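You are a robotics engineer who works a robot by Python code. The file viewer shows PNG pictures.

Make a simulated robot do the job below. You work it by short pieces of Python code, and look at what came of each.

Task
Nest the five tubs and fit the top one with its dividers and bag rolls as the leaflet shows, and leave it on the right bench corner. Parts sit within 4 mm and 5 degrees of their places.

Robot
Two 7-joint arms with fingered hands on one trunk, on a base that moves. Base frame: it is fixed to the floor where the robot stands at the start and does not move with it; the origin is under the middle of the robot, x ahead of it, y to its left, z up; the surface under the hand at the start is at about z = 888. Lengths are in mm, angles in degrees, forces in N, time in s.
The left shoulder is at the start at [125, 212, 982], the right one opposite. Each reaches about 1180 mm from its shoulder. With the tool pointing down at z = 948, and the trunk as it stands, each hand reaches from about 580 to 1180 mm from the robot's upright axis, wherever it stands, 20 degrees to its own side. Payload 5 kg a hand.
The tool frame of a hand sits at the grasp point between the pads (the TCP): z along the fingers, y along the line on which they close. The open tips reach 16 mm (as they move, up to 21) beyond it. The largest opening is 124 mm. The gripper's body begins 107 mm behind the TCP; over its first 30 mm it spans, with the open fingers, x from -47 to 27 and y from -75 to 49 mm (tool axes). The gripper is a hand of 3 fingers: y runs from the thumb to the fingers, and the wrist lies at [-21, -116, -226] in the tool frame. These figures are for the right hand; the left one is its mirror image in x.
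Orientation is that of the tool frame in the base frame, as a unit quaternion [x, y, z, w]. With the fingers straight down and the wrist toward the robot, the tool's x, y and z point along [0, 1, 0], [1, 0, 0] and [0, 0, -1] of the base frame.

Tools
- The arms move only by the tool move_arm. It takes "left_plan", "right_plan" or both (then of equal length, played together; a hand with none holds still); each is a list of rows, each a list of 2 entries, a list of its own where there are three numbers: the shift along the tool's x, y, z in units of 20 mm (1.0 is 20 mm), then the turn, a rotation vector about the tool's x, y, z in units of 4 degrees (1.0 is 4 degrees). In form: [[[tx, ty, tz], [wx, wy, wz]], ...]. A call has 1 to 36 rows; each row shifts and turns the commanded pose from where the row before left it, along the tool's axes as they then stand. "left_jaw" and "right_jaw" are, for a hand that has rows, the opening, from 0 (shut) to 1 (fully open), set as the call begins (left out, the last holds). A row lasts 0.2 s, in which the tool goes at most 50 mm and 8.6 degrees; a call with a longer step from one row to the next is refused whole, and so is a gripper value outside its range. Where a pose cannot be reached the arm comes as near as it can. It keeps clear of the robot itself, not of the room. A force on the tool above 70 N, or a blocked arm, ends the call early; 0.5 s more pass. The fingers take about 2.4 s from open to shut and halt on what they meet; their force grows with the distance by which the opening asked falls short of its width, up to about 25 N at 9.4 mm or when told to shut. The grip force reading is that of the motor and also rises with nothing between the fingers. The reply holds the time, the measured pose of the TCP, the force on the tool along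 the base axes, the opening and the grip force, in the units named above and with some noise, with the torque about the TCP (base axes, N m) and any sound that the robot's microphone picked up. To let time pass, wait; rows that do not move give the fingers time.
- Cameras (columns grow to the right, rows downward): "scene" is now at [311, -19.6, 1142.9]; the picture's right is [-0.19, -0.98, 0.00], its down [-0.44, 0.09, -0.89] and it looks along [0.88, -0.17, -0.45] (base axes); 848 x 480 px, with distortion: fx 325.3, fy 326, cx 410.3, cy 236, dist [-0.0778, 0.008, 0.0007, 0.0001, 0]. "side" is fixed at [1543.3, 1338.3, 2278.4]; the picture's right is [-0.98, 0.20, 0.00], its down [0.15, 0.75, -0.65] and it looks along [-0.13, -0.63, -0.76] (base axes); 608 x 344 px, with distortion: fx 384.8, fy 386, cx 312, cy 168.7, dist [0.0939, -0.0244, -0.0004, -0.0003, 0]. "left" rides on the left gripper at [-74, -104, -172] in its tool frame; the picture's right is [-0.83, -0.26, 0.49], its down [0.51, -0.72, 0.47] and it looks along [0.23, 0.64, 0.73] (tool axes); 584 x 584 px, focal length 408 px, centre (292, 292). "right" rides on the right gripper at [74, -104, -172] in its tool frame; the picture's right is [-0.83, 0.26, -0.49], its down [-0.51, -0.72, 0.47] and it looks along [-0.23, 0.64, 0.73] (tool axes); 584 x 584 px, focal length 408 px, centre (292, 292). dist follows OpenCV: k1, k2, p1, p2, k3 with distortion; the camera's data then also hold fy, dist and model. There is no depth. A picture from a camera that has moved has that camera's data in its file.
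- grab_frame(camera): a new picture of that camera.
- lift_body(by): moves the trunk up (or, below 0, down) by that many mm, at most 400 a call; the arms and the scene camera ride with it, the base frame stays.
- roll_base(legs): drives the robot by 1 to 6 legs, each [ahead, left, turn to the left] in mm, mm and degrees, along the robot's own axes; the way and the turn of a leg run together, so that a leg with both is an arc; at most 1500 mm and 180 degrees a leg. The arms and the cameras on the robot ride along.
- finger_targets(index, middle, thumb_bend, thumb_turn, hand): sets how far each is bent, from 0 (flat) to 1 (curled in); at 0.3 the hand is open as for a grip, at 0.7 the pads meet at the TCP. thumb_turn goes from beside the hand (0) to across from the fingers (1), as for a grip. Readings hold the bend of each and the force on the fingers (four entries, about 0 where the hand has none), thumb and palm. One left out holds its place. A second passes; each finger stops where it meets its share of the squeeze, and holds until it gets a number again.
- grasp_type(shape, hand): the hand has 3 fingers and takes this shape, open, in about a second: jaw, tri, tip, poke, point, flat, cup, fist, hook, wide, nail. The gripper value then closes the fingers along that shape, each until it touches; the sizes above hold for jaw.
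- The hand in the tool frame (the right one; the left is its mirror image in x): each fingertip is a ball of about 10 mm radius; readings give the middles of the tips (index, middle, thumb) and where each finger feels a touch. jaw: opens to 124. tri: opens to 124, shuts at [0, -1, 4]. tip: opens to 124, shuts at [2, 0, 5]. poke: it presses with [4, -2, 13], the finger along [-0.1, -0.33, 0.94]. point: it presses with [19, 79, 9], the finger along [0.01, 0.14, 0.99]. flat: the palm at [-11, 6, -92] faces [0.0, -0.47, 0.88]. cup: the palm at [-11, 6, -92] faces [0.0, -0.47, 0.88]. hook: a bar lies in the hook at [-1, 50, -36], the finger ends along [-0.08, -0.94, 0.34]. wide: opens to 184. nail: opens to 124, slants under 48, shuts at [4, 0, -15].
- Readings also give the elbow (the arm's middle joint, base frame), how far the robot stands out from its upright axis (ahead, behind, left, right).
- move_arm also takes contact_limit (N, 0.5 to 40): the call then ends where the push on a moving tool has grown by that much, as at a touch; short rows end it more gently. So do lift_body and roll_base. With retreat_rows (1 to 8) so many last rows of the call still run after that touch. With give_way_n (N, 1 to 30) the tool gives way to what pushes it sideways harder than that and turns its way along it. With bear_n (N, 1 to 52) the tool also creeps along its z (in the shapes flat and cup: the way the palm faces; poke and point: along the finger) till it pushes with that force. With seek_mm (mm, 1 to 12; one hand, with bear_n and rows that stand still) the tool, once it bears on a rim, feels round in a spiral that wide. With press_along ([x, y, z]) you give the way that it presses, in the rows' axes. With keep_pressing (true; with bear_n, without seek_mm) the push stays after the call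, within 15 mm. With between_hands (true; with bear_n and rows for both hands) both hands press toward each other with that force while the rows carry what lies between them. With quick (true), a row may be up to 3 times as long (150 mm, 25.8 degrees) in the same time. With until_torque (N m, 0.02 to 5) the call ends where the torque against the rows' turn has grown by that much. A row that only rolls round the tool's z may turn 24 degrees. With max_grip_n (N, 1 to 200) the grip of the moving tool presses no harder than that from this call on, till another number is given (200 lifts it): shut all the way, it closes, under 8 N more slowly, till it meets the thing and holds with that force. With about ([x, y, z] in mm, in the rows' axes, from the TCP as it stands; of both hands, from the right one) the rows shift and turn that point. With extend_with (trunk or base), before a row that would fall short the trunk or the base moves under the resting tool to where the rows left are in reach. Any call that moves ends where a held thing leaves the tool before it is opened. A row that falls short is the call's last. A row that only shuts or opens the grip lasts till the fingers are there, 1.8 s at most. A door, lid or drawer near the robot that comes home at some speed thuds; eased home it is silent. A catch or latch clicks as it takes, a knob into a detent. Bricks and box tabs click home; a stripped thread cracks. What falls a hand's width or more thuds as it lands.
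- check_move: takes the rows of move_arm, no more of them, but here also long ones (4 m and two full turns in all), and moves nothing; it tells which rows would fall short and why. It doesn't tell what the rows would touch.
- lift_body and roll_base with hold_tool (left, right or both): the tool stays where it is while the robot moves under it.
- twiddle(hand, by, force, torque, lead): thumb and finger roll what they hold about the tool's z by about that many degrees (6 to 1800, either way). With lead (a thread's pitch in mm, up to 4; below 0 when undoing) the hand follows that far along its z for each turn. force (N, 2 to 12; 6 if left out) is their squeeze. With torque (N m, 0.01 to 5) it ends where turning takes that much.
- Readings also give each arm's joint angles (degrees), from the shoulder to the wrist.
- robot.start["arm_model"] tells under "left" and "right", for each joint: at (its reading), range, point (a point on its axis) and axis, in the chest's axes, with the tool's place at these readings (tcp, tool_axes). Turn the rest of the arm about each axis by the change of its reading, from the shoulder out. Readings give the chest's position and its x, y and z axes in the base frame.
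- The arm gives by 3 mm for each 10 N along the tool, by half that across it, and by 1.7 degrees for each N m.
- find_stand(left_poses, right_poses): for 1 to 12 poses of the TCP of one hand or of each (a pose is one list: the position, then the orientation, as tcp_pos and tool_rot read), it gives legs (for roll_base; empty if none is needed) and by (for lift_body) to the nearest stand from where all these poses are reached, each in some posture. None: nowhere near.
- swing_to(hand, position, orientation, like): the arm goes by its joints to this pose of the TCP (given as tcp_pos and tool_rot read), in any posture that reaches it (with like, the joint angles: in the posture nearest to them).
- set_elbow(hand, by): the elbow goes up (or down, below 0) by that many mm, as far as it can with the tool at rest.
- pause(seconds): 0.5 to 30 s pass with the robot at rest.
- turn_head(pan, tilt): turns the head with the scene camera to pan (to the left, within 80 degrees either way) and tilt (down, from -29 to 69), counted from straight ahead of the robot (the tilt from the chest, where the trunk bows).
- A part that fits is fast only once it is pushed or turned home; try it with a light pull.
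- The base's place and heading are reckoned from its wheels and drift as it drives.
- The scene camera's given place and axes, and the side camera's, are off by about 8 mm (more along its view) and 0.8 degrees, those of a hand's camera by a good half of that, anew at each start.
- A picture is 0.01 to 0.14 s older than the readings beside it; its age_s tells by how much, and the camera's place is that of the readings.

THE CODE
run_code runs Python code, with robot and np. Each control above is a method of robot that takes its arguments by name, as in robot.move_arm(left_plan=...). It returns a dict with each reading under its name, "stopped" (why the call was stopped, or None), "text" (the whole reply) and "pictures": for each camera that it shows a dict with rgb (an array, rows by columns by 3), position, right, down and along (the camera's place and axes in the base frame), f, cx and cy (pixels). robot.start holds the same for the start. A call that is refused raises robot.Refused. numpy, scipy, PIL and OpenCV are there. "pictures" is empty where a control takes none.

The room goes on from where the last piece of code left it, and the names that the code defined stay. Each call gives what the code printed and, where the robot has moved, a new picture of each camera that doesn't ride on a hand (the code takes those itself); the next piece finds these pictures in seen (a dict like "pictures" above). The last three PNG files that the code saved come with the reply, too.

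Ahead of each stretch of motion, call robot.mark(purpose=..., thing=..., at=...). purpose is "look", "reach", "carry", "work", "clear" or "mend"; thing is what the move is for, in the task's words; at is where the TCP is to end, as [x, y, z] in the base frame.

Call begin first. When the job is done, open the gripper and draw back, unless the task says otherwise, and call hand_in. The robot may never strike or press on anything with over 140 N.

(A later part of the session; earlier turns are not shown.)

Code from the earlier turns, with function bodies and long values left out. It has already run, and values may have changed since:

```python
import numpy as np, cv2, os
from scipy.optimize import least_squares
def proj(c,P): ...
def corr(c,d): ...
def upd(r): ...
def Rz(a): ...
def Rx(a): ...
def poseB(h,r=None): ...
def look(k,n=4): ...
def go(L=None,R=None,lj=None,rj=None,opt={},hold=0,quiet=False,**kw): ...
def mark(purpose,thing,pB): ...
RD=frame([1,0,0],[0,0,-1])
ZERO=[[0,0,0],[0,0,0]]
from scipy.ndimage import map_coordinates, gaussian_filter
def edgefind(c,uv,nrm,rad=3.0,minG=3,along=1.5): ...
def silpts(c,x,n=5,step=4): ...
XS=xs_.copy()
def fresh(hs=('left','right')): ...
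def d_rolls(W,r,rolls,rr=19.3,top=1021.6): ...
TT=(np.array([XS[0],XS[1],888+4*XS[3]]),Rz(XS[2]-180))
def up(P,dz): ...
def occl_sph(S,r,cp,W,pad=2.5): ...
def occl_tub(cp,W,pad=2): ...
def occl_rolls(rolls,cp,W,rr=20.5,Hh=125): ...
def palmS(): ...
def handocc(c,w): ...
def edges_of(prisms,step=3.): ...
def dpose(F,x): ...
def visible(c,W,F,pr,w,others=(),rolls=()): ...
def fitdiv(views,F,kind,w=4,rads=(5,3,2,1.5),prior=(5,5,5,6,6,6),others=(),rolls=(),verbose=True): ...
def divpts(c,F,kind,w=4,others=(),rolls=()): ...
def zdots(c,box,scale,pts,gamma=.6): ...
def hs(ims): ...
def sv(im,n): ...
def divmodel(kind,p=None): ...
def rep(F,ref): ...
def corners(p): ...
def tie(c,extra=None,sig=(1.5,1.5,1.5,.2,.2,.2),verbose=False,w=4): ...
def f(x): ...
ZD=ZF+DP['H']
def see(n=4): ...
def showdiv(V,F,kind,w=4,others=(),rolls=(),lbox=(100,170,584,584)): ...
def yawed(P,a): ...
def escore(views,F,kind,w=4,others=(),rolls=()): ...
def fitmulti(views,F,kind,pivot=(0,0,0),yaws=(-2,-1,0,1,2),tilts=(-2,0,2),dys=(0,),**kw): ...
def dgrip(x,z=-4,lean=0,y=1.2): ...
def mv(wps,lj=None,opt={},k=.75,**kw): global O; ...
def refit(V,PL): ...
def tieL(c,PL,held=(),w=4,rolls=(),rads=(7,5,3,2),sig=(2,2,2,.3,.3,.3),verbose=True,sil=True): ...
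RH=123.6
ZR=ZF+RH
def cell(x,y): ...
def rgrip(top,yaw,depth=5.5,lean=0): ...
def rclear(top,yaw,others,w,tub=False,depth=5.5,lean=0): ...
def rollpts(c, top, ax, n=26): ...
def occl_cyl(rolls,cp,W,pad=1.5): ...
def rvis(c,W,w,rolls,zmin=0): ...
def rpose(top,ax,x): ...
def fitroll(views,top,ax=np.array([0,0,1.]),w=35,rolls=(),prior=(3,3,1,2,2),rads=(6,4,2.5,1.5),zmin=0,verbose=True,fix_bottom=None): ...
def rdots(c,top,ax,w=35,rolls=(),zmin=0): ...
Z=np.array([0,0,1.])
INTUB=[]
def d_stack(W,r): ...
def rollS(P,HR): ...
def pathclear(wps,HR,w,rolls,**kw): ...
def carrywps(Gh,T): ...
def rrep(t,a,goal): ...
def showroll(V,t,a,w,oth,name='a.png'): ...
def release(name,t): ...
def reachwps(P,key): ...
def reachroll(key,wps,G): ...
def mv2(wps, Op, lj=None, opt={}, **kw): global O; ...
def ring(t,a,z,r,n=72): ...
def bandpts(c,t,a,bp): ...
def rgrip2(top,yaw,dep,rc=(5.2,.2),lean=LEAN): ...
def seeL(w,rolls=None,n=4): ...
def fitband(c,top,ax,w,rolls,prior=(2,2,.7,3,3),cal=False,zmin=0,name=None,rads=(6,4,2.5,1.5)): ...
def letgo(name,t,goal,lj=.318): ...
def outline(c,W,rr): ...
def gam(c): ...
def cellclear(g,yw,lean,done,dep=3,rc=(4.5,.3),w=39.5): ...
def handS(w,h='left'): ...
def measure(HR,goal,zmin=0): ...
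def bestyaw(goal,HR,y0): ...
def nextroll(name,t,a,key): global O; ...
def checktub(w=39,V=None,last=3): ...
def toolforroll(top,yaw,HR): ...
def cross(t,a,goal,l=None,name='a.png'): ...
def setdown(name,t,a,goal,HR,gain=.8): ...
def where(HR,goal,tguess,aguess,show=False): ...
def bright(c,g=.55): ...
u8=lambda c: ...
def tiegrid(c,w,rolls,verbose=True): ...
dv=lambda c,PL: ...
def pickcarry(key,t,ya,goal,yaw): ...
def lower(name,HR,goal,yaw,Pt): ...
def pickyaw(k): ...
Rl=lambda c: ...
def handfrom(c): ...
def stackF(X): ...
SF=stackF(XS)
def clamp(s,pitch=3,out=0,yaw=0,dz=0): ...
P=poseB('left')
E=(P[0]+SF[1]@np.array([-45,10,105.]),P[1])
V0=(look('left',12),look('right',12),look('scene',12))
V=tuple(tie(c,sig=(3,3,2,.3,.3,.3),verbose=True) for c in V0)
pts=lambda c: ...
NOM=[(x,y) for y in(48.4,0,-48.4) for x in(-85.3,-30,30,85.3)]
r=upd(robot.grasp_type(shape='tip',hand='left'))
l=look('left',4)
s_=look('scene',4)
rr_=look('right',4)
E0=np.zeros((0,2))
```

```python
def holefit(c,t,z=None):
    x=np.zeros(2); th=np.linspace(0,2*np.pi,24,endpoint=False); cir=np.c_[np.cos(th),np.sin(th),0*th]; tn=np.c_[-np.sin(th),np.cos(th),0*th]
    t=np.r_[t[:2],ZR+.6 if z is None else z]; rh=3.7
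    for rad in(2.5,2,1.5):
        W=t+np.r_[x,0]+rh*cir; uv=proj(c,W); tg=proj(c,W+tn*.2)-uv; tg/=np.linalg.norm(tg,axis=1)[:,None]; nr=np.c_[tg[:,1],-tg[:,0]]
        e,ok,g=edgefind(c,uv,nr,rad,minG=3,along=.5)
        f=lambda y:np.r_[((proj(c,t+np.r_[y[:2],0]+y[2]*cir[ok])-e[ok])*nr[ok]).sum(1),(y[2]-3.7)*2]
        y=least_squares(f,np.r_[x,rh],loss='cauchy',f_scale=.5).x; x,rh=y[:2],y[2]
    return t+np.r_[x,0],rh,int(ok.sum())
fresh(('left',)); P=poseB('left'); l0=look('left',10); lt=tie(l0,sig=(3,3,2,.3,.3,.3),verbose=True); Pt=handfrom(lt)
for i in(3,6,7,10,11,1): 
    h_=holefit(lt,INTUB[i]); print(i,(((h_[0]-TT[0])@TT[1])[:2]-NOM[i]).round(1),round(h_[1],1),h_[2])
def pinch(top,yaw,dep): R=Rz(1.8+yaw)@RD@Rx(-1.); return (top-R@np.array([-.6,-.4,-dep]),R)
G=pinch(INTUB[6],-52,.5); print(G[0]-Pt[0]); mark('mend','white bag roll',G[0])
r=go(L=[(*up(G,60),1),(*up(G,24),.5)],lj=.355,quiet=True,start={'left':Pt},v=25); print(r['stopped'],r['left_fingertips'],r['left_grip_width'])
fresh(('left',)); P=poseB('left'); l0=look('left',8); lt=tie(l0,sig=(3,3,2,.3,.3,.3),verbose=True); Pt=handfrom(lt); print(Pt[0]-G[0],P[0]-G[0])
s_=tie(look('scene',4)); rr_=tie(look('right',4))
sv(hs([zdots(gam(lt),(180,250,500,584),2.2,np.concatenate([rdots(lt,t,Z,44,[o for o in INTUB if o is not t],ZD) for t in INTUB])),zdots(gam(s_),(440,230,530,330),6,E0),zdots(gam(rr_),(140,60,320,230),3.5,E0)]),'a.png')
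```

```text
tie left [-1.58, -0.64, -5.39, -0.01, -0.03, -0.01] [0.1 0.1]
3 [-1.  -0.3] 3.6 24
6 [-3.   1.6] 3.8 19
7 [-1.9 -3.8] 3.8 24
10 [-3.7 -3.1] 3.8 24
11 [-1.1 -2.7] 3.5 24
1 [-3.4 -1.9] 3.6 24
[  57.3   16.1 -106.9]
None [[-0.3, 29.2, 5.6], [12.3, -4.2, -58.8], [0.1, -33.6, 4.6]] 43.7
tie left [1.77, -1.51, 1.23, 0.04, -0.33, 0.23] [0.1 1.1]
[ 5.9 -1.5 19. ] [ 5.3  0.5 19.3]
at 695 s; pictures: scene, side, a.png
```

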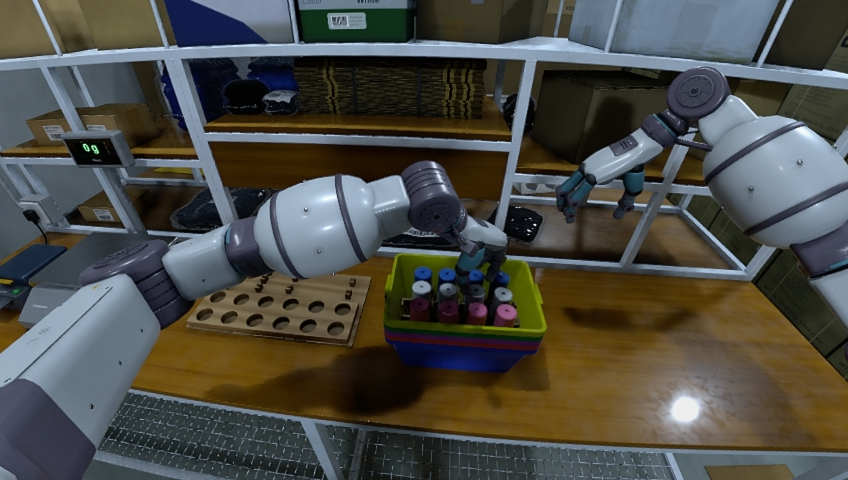

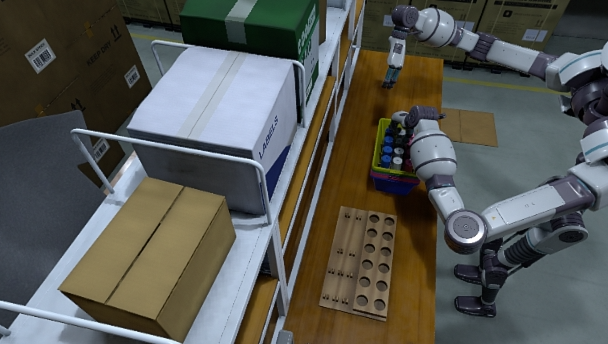

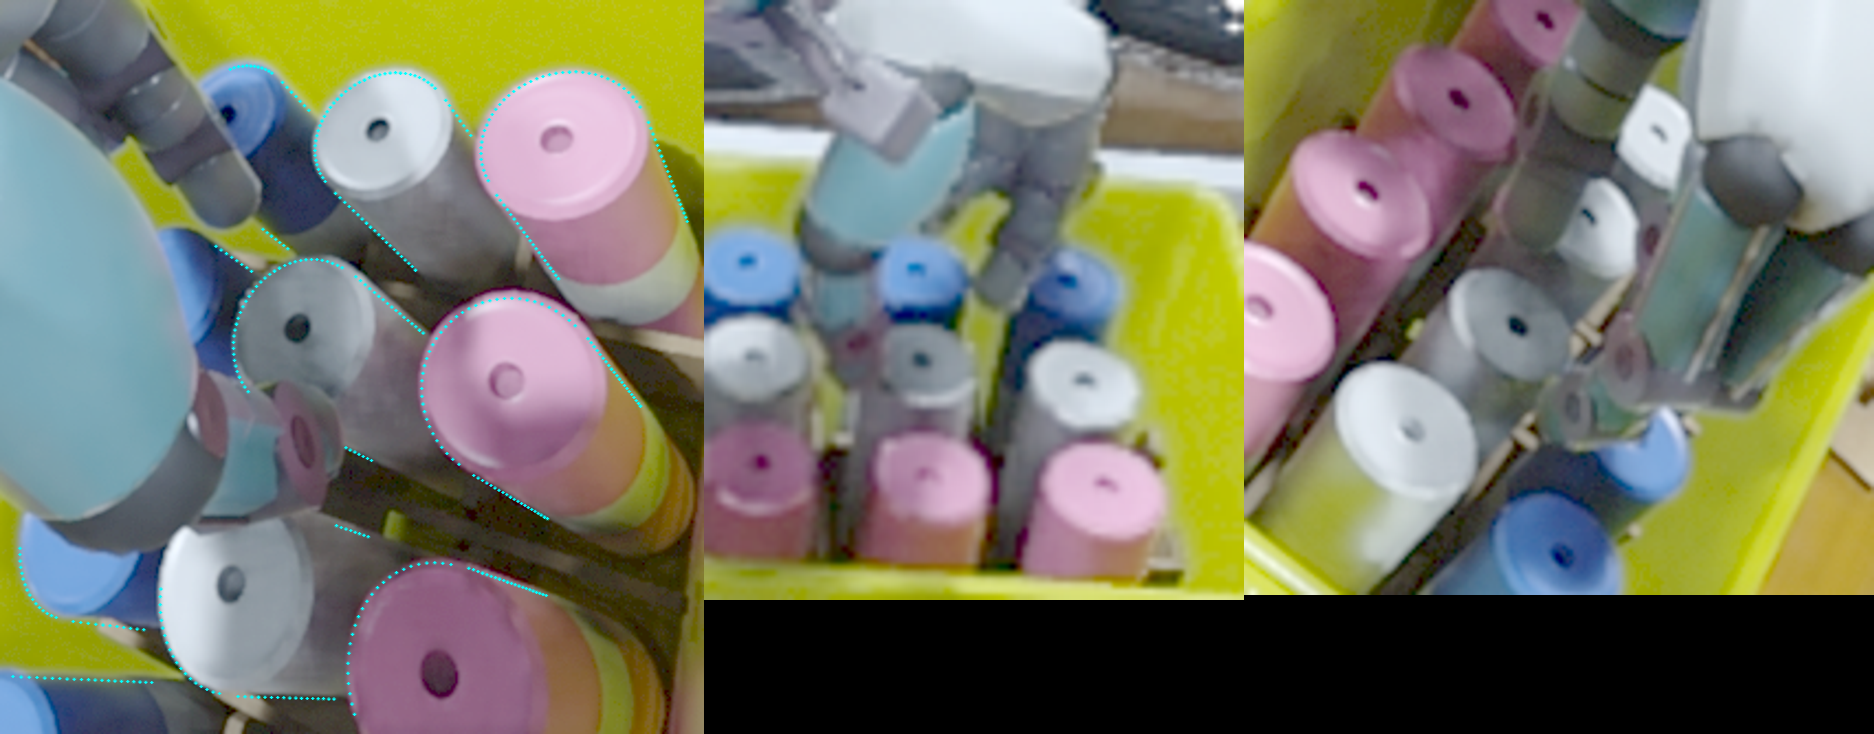

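```python
def tieholes(l0,idx,x0=None,verbose=True):
    x=np.zeros(6) if x0 is None else np.array(x0,float); sig=np.array([3,3,3,.25,.25,.25])
    for it in range(3):
        c=corr(l0,x); c.pop('_f',None); H=[holefit(c,INTUB[i]) for i in idx]; k=[j for j,h_ in enumerate(H) if h_[2]>=16 and 3<h_[1]<4.5]
        px=np.array([proj(c,H[j][0]) for j in k]); X=np.array([np.r_[INTUB[idx[j]][:2],ZR+.6] for j in k])
        so=least_squares(lambda x:np.r_[(proj(corr(l0,x),X)-px).ravel()/.8,x/sig],x); x=so.x
    if verbose: print('holes',[idx[j] for j in k],x.round(2).tolist(),(so.fun[:-6]*.8).round(1))
    return corr(l0,x),x
lt,xt=tieholes(l0,[5,7,9,10,11],[1.8,-1.5,1.2,0,-.2,.2]); Pt=handfrom(lt)
h6=holefit(lt,INTUB[6]); print((((h6[0]-TT[0])@TT[1])[:2]-NOM[6]).round(1),h6[1:],Pt[0]-G[0],(h6[0]-Pt[0])@Pt[1])
def tipS(gap=31.5,c=-2.2):
    S=handS(2*(gap-10.3)); S=S[(S[:,1]<0)|(S[:,0]<0)].copy(); S[S[:,1]>0,0]+=8.3; S[:,1]+=c; return S
def pinch(top,yaw,dep): R=Rz(1.8+yaw)@RD@Rx(-1.); return (top-R@np.array([-.2,-2.,-dep]),R)
for dep in(0,1.5,3):
  for yw in(-48,-52,-56):
    o=[]
    for tp in(h6[0],cell(30,0)+[0,0,.6]):
        G=pinch(tp,yw,dep); S=tipS(); o.append(round(float(d_rolls(S[:,:3]@G[1].T+G[0],S[:,3],INTUB[:6]+INTUB[7:])),1))
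    print(dep,yw,o)
```

```text
holes [5, 7, 9, 10, 11] [0.08, -1.42, 0.71, -0.0, 0.03, 0.1] [-0.5  0.9 -0.2  0.6 -0.2 -1.3 -0.1  0.5  1.1 -0.6]
[-1.3  3.4] (np.float64(3.773409380401112), 24) [ 5.8 -1.  19.5] [-4.3 -5.1 18.9]
0 -48 [2.1, 2.5]
0 -52 [2.0, 2.5]
0 -56 [1.1, 2.3]
1.5 -48 [0.6, 1.3]
1.5 -52 [0.6, 1.3]
1.5 -56 [0.5, 1.0]
3 -48 [-0.5, 0.4]
3 -52 [-0.6, 0.4]
3 -56 [-0.8, -0.0]
at 695 s; pictures: none, as the robot has not moved
```

```python
G=pinch(h6[0],-51,.7); mark('mend','white bag roll',G[0])
r=go(L=[(*up(G,17.5),.5),up(G,9),(*G,.7)],quiet=True,start={'left':Pt},v=6,blend=0,opt=dict(contact_limit=2)); print(r['stopped'],r['left_fingertips'],r['left_finger forces'],r.get('left_touch'))
fresh(('left',)); P=poseB('left'); l0=look('left',8); lt,xt=tieholes(l0,[5,7,9,10,11],xt); Pt=handfrom(lt)
h6b=holefit(lt,h6[0]); print((((h6b[0]-TT[0])@TT[1])[:2]-NOM[6]).round(1),h6b[1:],Pt[0]-G[0],P[0]-G[0],(h6b[0]-Pt[0])@Pt[1])
s_=tie(look('scene',4)); rr_=tie(look('right',4))
sv(hs([zdots(gam(lt),(180,250,500,584),2.2,np.concatenate([rdots(lt,t,Z,44,[o for o in INTUB if o is not t],ZD) for t in INTUB])),zdots(gam(s_),(440,230,530,330),6,E0),zdots(gam(rr_),(140,60,320,230),3.5,E0)]),'a.png')
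```

```text
None [[-1.2, 31.1, 5.0], [13.5, -3.7, -56.7], [-0.7, -33.0, 2.6]] [0.1, 0.1, 0.0, 0.1, 0.1, 0.0] None
holes [5, 7, 9, 10, 11] [0.65, -0.8, -0.58, -0.03, 0.04, 0.14] [-0.7  0.9 -0.2  0.7 -0.1 -1.4 -0.1  0.8  1.2 -0.7]
[-1.2  3.4] (np.float64(3.886170985869679), 24) [ 0.9  0.3 -0.7] [ 1.7  0.9 -1.2] [-1.1 -2.3 -1.4]
at 697 s; pictures: scene, side, a.png
```

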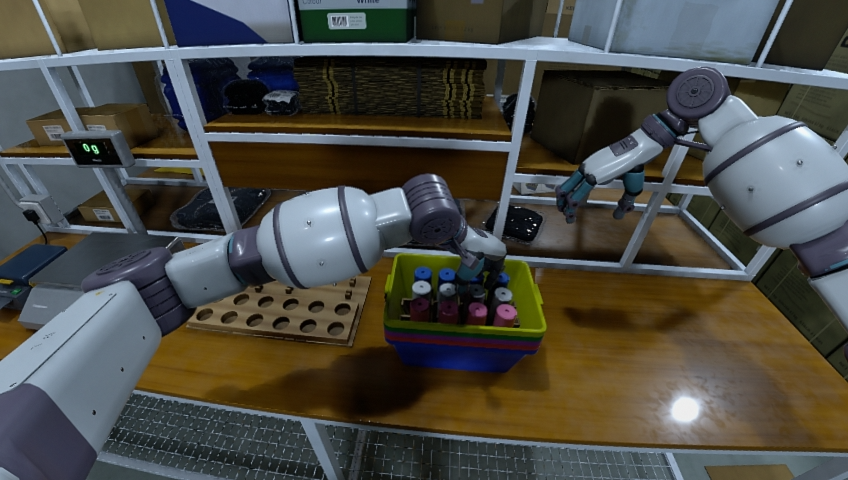

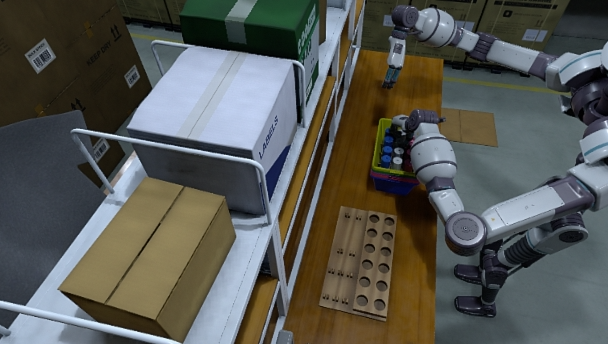

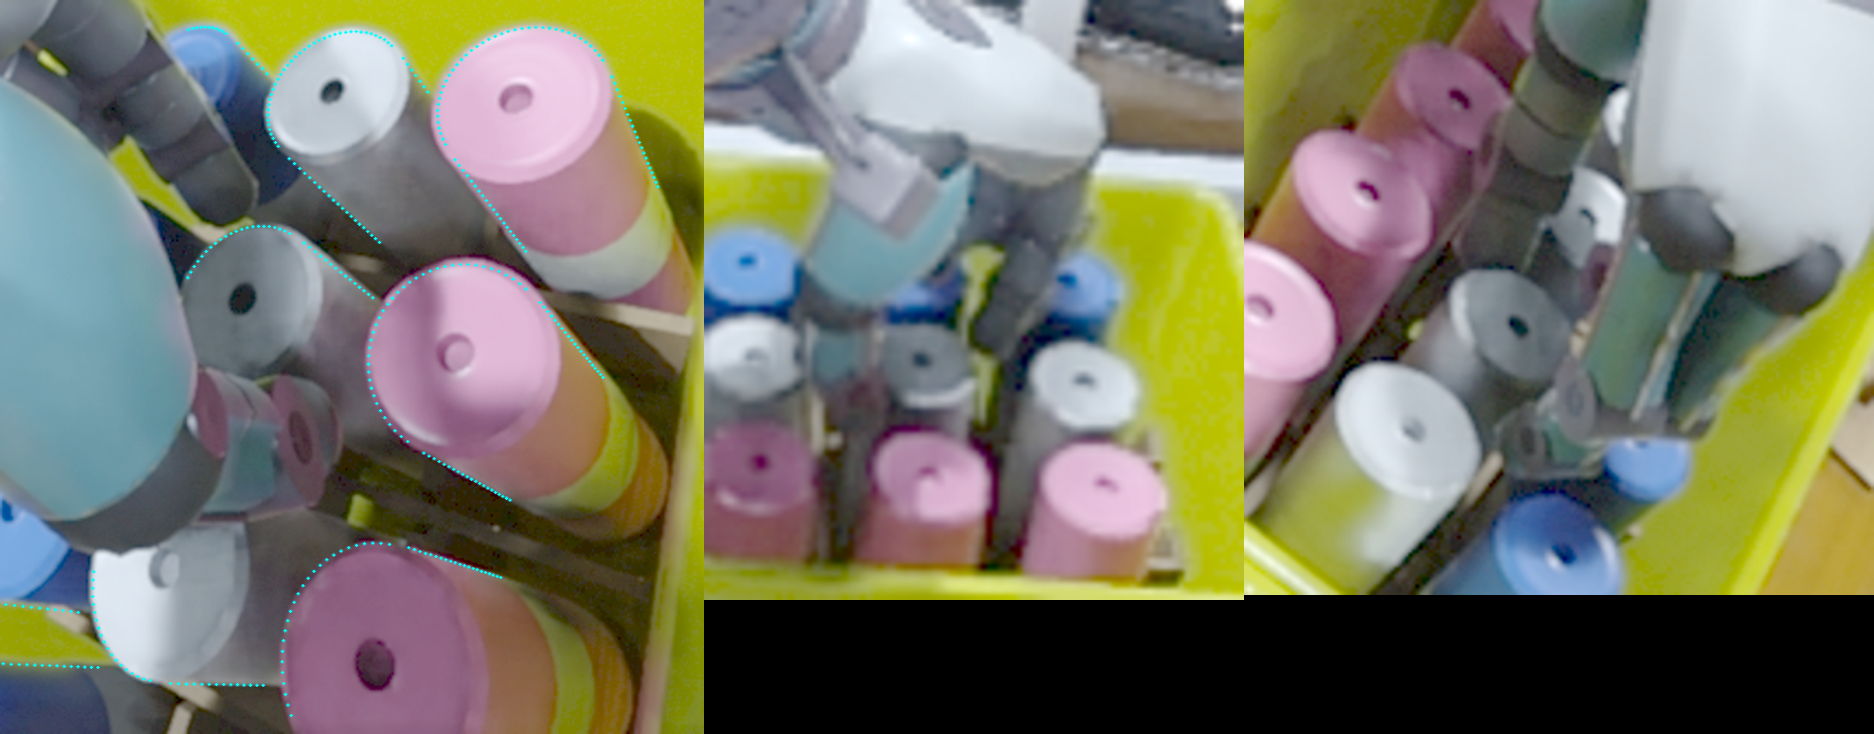

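```python
r=upd(robot.move_arm(left_plan=[ZERO]*6,left_jaw=0,max_grip_n=7)); print(r['left_grip_width'],r['left_fingertips'],r['left_finger forces'],r.get('left_touch'))
def m6(z=0,show=True):
    global xt
    fresh(('left',)); l0=look('left',8); lt,xt=tieholes(l0,[5,7,9,10,11],xt,verbose=False); 
    h=holefit(lt,h6b[0]+TT[1]@SH,ZR+.6+z); V=(lt,tie(look('right',6)),tie(look('scene',6)))
    tt,aa=fitroll(V,h[0],Z,w=39,rolls=INTUB[:6]+INTUB[7:],prior=(1,1,.7,2,2),rads=(3,2.5,1.5),zmin=ZD)
    print('hole',(((h[0]-TT[0])@TT[1])[:2]-NOM[6]).round(1),h[1:],rrep(tt,aa,cell(30,0)))
    if show: sv(hs([zdots(gam(lt),(180,250,500,584),2.2,rdots(lt,tt,aa,39,INTUB[:6]+INTUB[7:],ZD)),zdots(gam(V[2]),(440,230,530,330),6,rdots(V[2],tt,aa,39,INTUB[:6]+INTUB[7:],ZD)),zdots(gam(V[1]),(140,60,320,230),3.5,rdots(V[1],tt,aa,39,INTUB[:6]+INTUB[7:],ZD))]),'a.png')
    return h[0],tt,aa
SH=np.zeros(3); hh_,tt,aa=m6(0,False)
if r['left_finger forces'][4]>3 and 34<r['left_grip_width']<41:
    fresh(('left',)); Pn=poseB('left'); SH=np.array([1.2,-3.1,0]); d=TT[1]@SH; mark('mend','white bag roll',Pn[0]+d)
    r=go(L=[(Pn[0]+[0,0,3.5]+d*.2,Pn[1]),(Pn[0]+[0,0,4]+d,Pn[1]),(Pn[0]+[0,0,2]+d,Pn[1])],quiet=True,v=2.5,blend=0); print(r['stopped'],r['left_wrist_force'],r['left_finger forces'])
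    hh_,tt,aa=m6(2)
```

```text
34.7 [[-1.7, 25.9, 5.3], [12.1, -4.1, -69.6], [-0.1, -28.1, 3.2]] [6.2, 0.0, 0.0, 0.0, 6.0, 0.0] [[-0.5, 18.6, 4.9], None, [-0.6, -18.4, 4.6]]
roll [-1.35, 0.06, 0.48, 0.28, 0.32] [('left', 22, 0.17), ('right', 25, 0.23), ('scene', 29, 0.26)]
hole [1.8 5.5] (np.float64(3.872545299425389), 24) ('top', [1.7, 4.2, 1.1], 'bottom', [1.0, 3.5, 1.1])
None [-0.2, -0.1, -1.3] [6.1, 0.0, 0.1, 0.1, 6.1, 0.0]
roll [0.14, -0.73, -0.25, 2.44, 2.59] [('left', 18, 0.32), ('right', 25, 0.19), ('scene', 29, 0.12)]
hole [2.5 0.9] (np.float64(3.7249592631040844), 24) ('top', [3.3, 1.0, 2.4], 'bottom', [-2.2, -4.4, 2.6])
at 700 s; pictures: scene, side, a.png
```

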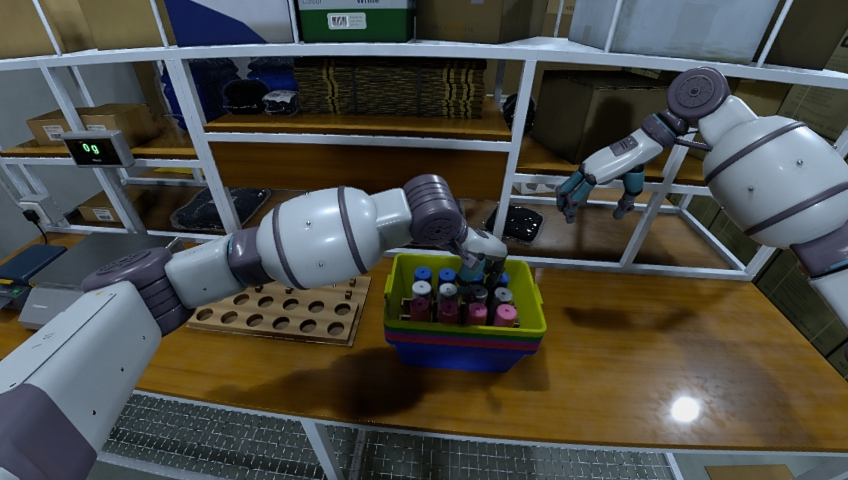

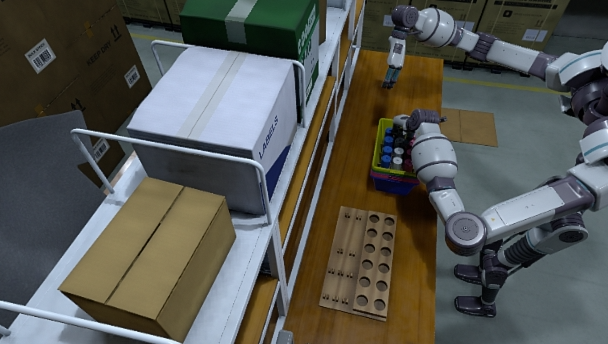

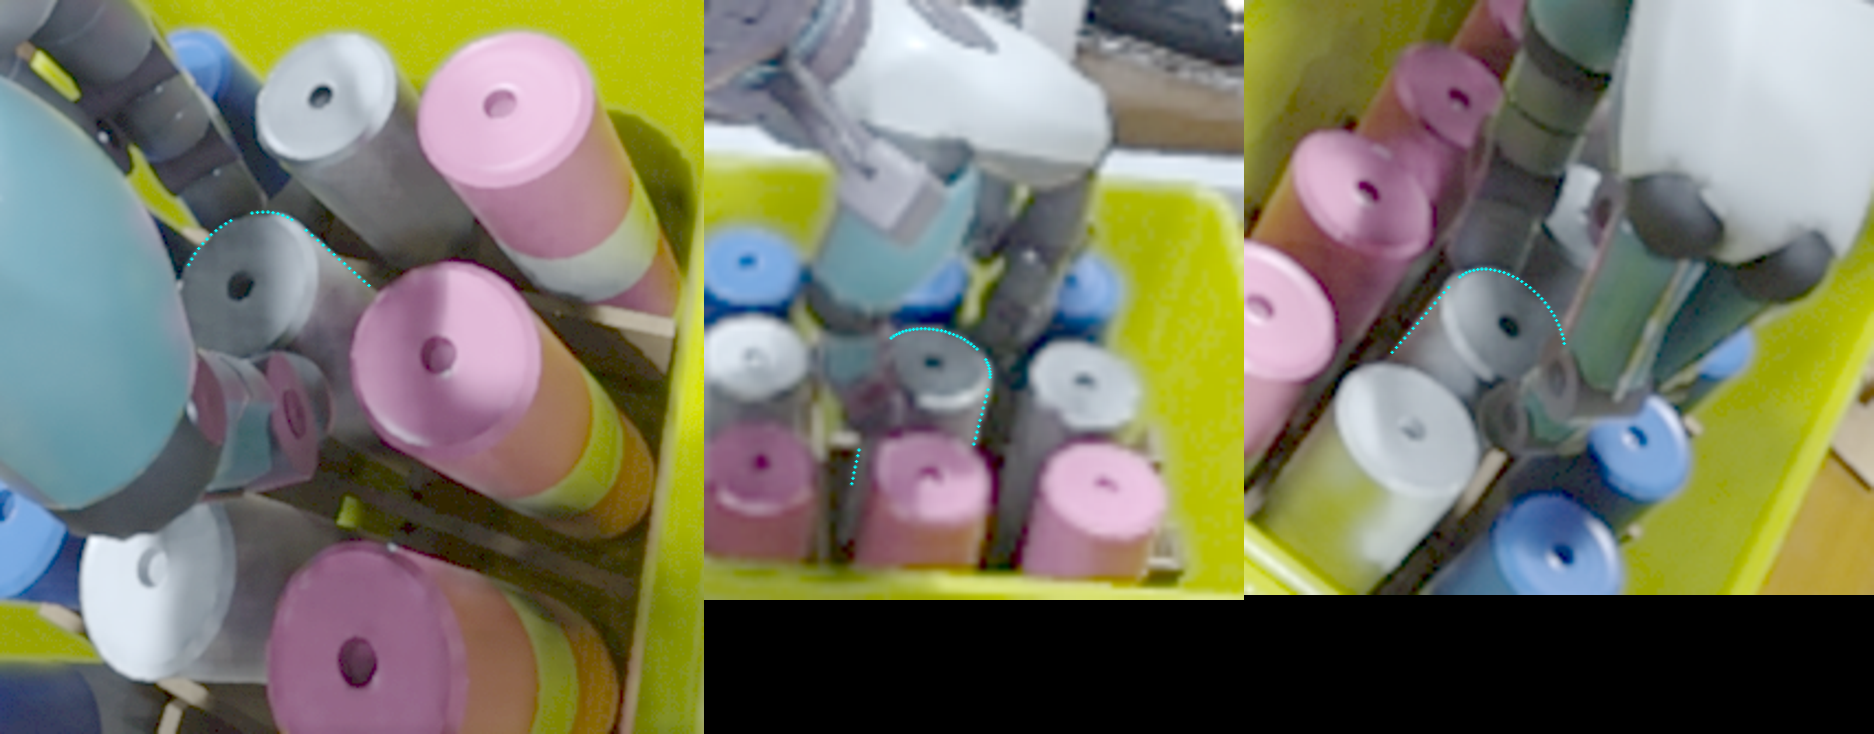

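```python
fresh(('left',)); l0=look('left',16); lt,xt=tieholes(l0,[5,7,9,10,11],xt,verbose=False); V=(lt,tie(look('right',16)),tie(look('scene',16)))
oth=INTUB[:6]+INTUB[7:]
def rvis2(c,W):
    cp=np.array(c['position']); return ~occl_cyl(oth,cp,W)&~occl_tub(cp,W,0)
def strong(c): 
    g=c['rgb'].astype(float); return dict(c,rgb=np.clip((g/255.)**.45*330-30,0,255).astype(np.uint8))
from PIL import Image,ImageDraw
def two(c,box,s,hyps):
    im=Image.fromarray(strong(c)['rgb']).crop(box).resize((int((box[2]-box[0])*s),int((box[3]-box[1])*s)),Image.BICUBIC); d=ImageDraw.Draw(im)
    for (t,a),col in hyps:
        W,_=rollpts(c,t,a,30); uv=proj(c,W[rvis2(c,W)])
        for u,v in uv: x,y=(u+.5-box[0])*s,(v+.5-box[1])*s; d.ellipse([x-1.2,y-1.2,x+1.2,y+1.2],fill=col)
    return im
ax=lambda t,b:(lambda d:d/np.linalg.norm(d))(np.r_[(t-b)[:2],RH])
hy=[((tt,aa),(0,255,255)),((tt,ax(tt,cell(30,.3))),(255,0,0))]
sv(hs([two(V[0],(255,330,405,500),5,hy),two(V[1],(160,125,245,230),7,hy),two(V[2],(455,278,495,325),14,hy)]),'a.png')
```

```text
Traceback (most recent call last):
  File "code232", line 16, in <module>
    sv(hs([two(V[0],(255,330,405,500),5,hy),two(V[1],(160,125,245,230),7,hy),two(V[2],(455,278,495,325),14,hy)]),'a.png')
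       ~~^^^^^^^^^^^^^^^^^^^^^^^^^^^^^^^^^^^^^^^^^^^^^^^^^^^^^^^^^^^^^^^^^^^^^^^^^^^^^^^^^^^^^^^^^^^^^^^^^^^^^^^
  File "code119", line 91, in hs
    H_=max(i.shape[0] for i in ims); return np.hstack([np.pad(i,((0,H_-i.shape[0]),(0,0),(0,0))) for i in ims])
  File "code119", line 91, in <genexpr>
    H_=max(i.shape[0] for i in ims); return np.hstack([np.pad(i,((0,H_-i.shape[0]),(0,0),(0,0))) for i in ims])
           ^^^^^^^
AttributeError: 'Image' object has no attribute 'shape'. Did you mean: 'save'?
at 700 s; pictures: none, as the robot has not moved
```

```python
sv(hs([np.array(i) for i in [two(V[0],(255,330,405,500),5,hy),two(V[1],(160,125,245,230),7,hy),two(V[2],(455,278,495,325),14,hy)]]),'a.png')
```

```text
at 700 s; pictures: a.png
```

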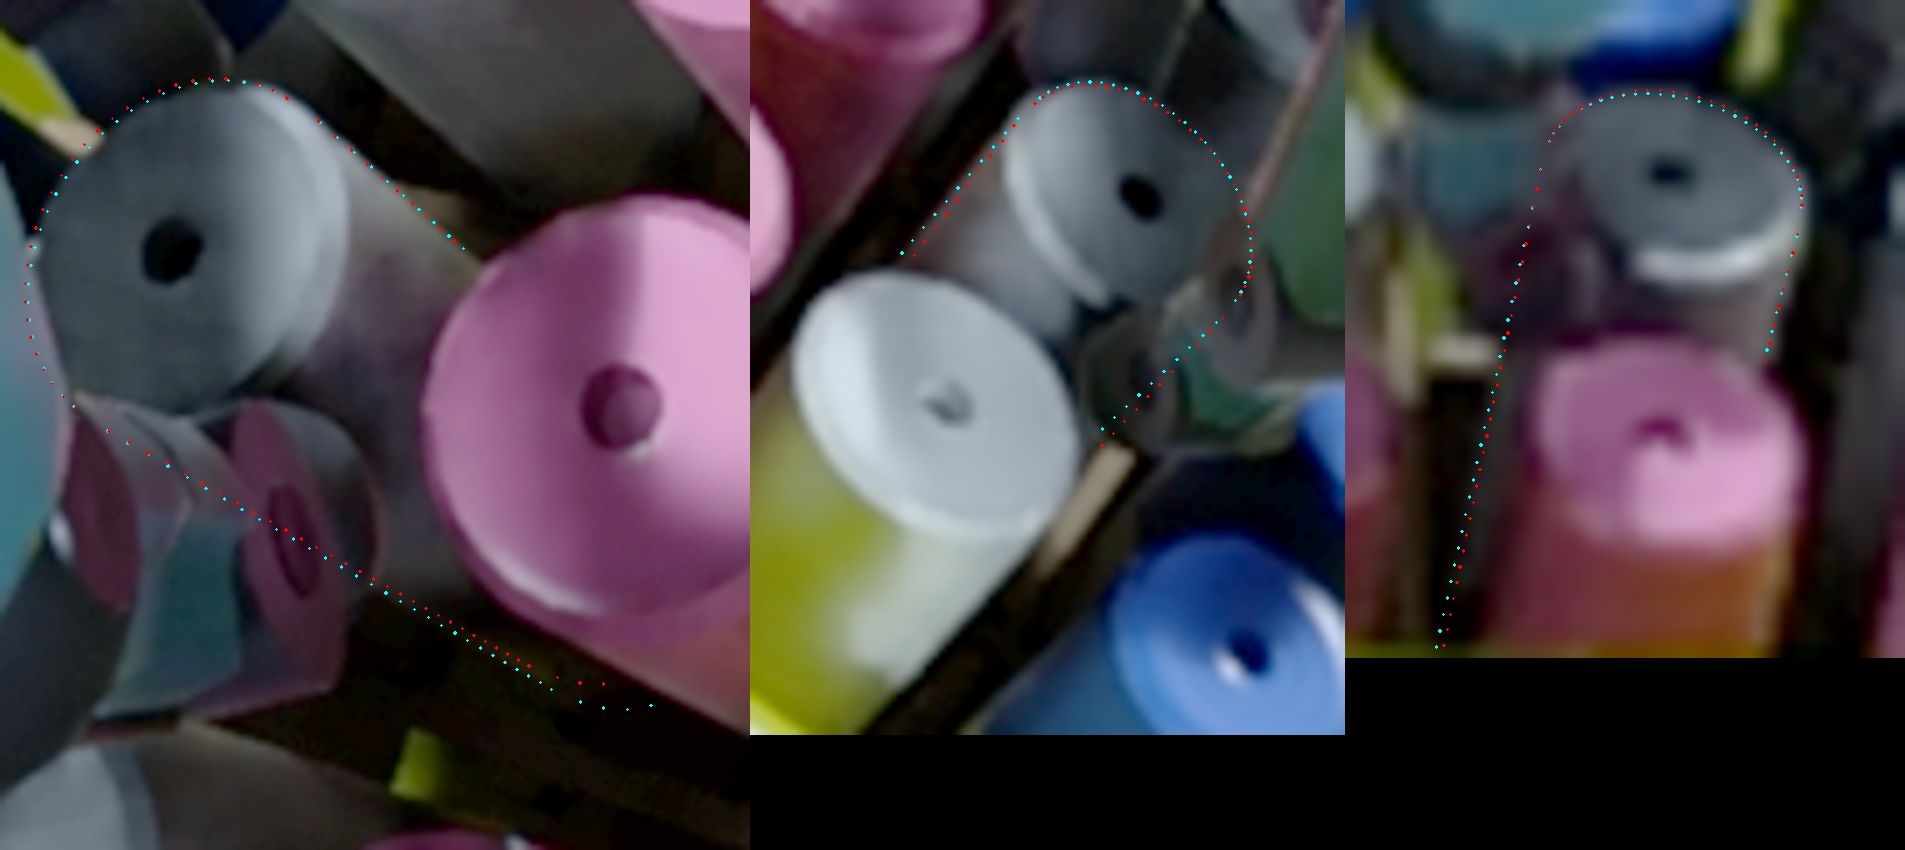

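```python
def strip(c,t,sg,zs=np.arange(3,100,2.),s=np.arange(-8,8.01,.25)):
    cp=np.array(c['position']); d=cp-t; dp=d*[1,1,0]; D_=np.linalg.norm(dp); e1=dp/D_; e2=np.cross(Z,e1); th=np.arccos(19.3/D_); n=np.cos(th)*e1+sg*np.sin(th)*e2
    W=t[None,None]-zs[:,None,None]*Z+(19.3+s)[None,:,None]*n; uv=proj(c,W.reshape(-1,3)).reshape(len(zs),len(s),2)
    im=np.stack([map_coordinates(c['rgb'][...,k].astype(float),[uv[...,1],uv[...,0]],order=3,mode='nearest') for k in range(3)],-1)
    im=np.clip(np.clip(im,0,255)/110.,0,1)**.7*255; im=cv2.resize(im.astype(np.uint8),(len(s)*3,len(zs)*12),interpolation=cv2.INTER_CUBIC)
    for o in(-4,0,4): im[::6,int((o+8)*4*3+1)]=(0,255,255) if o==0 else (255,0,0)
    return np.pad(im,((0,0),(0,6),(0,0))),(n@TT[1]).round(2)
t6=np.r_[((hh_+tt)/2)[:2],tt[2]]; ims=[]
for c,t,sg in[(V[1],t6,1),(V[1],t6,-1),(V[1],INTUB[5],1),(V[1],INTUB[5],-1),(V[2],t6,1),(V[2],t6,-1),(V[2],INTUB[5],-1),(V[0],t6,1),(V[0],t6,-1)]:
    im,n=strip(c,t,sg); ims.append(im); print(c['k'],sg,n)
print(((t6-TT[0])@TT[1])); sv(hs(ims),'a.png')
```

```text
right 1 [0.1 1.  0. ]
right -1 [ 0. -1.  0.]
right 1 [0.1 1.  0. ]
right -1 [ 0. -1.  0.]
scene 1 [ 1.  -0.2  0. ]
scene -1 [-1.   0.2  0. ]
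scene -1 [-1.  0.  0.]
left 1 [ 0.9 -0.4  0. ]
left -1 [-1.   0.1  0. ]
[ 32.9   1.  128.3]
at 700 s; pictures: a.png
```

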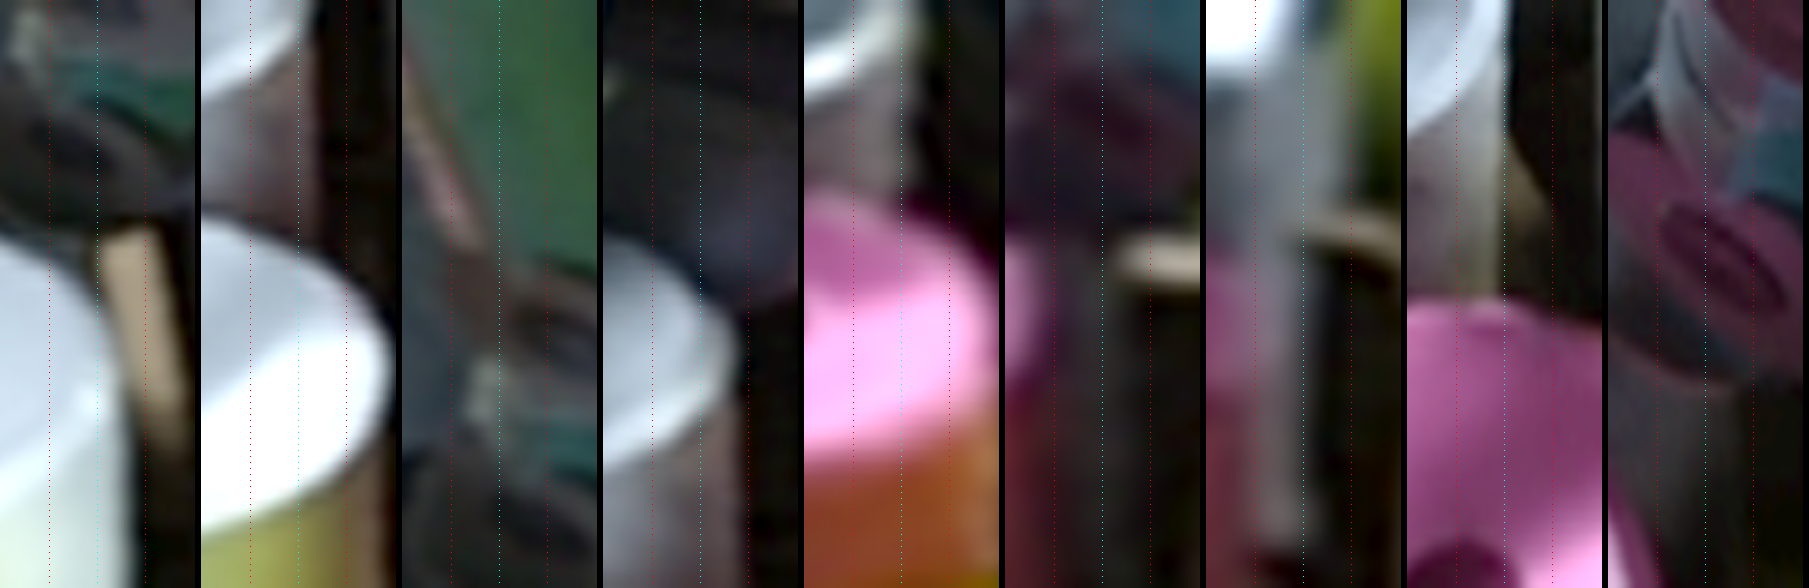

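```python
fresh(('left',)); Pn=poseB('left'); d=TT[1]@np.array([0,.5,0]); mark('mend','white bag roll',Pn[0]+d-[0,0,2])
r=go(L=[(Pn[0]+d-[0,0,3.5],Pn[1])],quiet=True,v=2,blend=0,opt=dict(contact_limit=1.2)); print(r['stopped'],r['left_wrist_force'],r['left_finger forces'])
fresh(('left',)); P=poseB('left'); print(P[0]-Pn[0]); mark('clear','white bag roll',up(P,45)[0])
r=upd(robot.move_arm(left_plan=[ZERO],left_jaw=.37)); print('open',r['left_grip_width'],r['left_finger forces'],r.get('left_touch'))
r=go(L=[(*up(P,7),.14),(*up(P,24),.35),(*up(P,45),.6)],quiet=True)
fresh(('left',)); P=poseB('left'); l0=look('left',10); lt,xt=tieholes(l0,[5,7,9,10,11,3],xt); Pt=handfrom(lt)
V=(lt,tie(look('right',10)),tie(look('scene',10))); INTUB[6]=cell(30,-.5)+[0,0,.6]
h=holefit(lt,INTUB[6]); print('hole',(((h[0]-TT[0])@TT[1])[:2]-NOM[6]).round(1),h[1:])
def allrolls(V,w=44):
    for i,t in enumerate(INTUB):
        oth=INTUB[:i]+INTUB[i+1:]; tt,aa=fitroll(V,np.r_[t[:2],ZR+.6],Z,w=w,rolls=oth,prior=(3,3,.02,.02,.02),rads=(4,2.5,1.5),zmin=ZD,verbose=False); INTUB[i]=tt
    e=np.array([((t-TT[0])@TT[1])[:2]-n for t,n in zip(INTUB,NOM)]); print(e.round(1).tolist(),np.linalg.norm(e,axis=1).round(1))
allrolls(V)
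pts=lambda c:np.concatenate([rdots(c,t,Z,44,[o for o in INTUB if o is not t],ZD) for t in INTUB])
sv(hs([zdots(gam(lt),(180,250,500,584),2.,pts(lt)),zdots(gam(V[2]),(400,255,525,335),5,pts(V[2])),zdots(gam(V[1]),(110,40,320,270),3,pts(V[1]))]),'a.png')
```

```text
stopped in row 2 (left hand): the force on the tool changed by as much as was asked; the commanded pose now lies on the row's line, as far along as the tool got [0.2, -0.1, 0.5] [6.2, 0.1, 0.1, 0.0, 6.3, 0.1]
[ 0.   0.  -1.8]
open 44.1 [0.1, 0.1, 0.0, 0.0, 0.1, 0.0] None
holes [5, 7, 9, 10, 11, 3] [0.21, -0.53, -0.05, -0.04, 0.07, 0.06] [-0.4  0.9 -0.4  0.3 -0.3 -1.2 -0.1  0.6  1.  -0.8  0.3  0.3]
hole [-0.8 -1.9] (np.float64(3.680603561339737), 24)
[[0.9, -0.4], [-1.2, -0.5], [0.7, 0.7], [-0.3, 0.3], [0.3, 2.3], [0.6, 0.6], [-0.5, -2.2], [-1.0, -2.1], [-0.5, 1.2], [2.4, 0.1], [-1.6, -1.1], [-0.1, -0.7]] [1.  1.3 1.  0.5 2.3 0.9 2.3 2.3 1.4 2.4 2.  0.7]
at 704 s; pictures: scene, side, a.png
```

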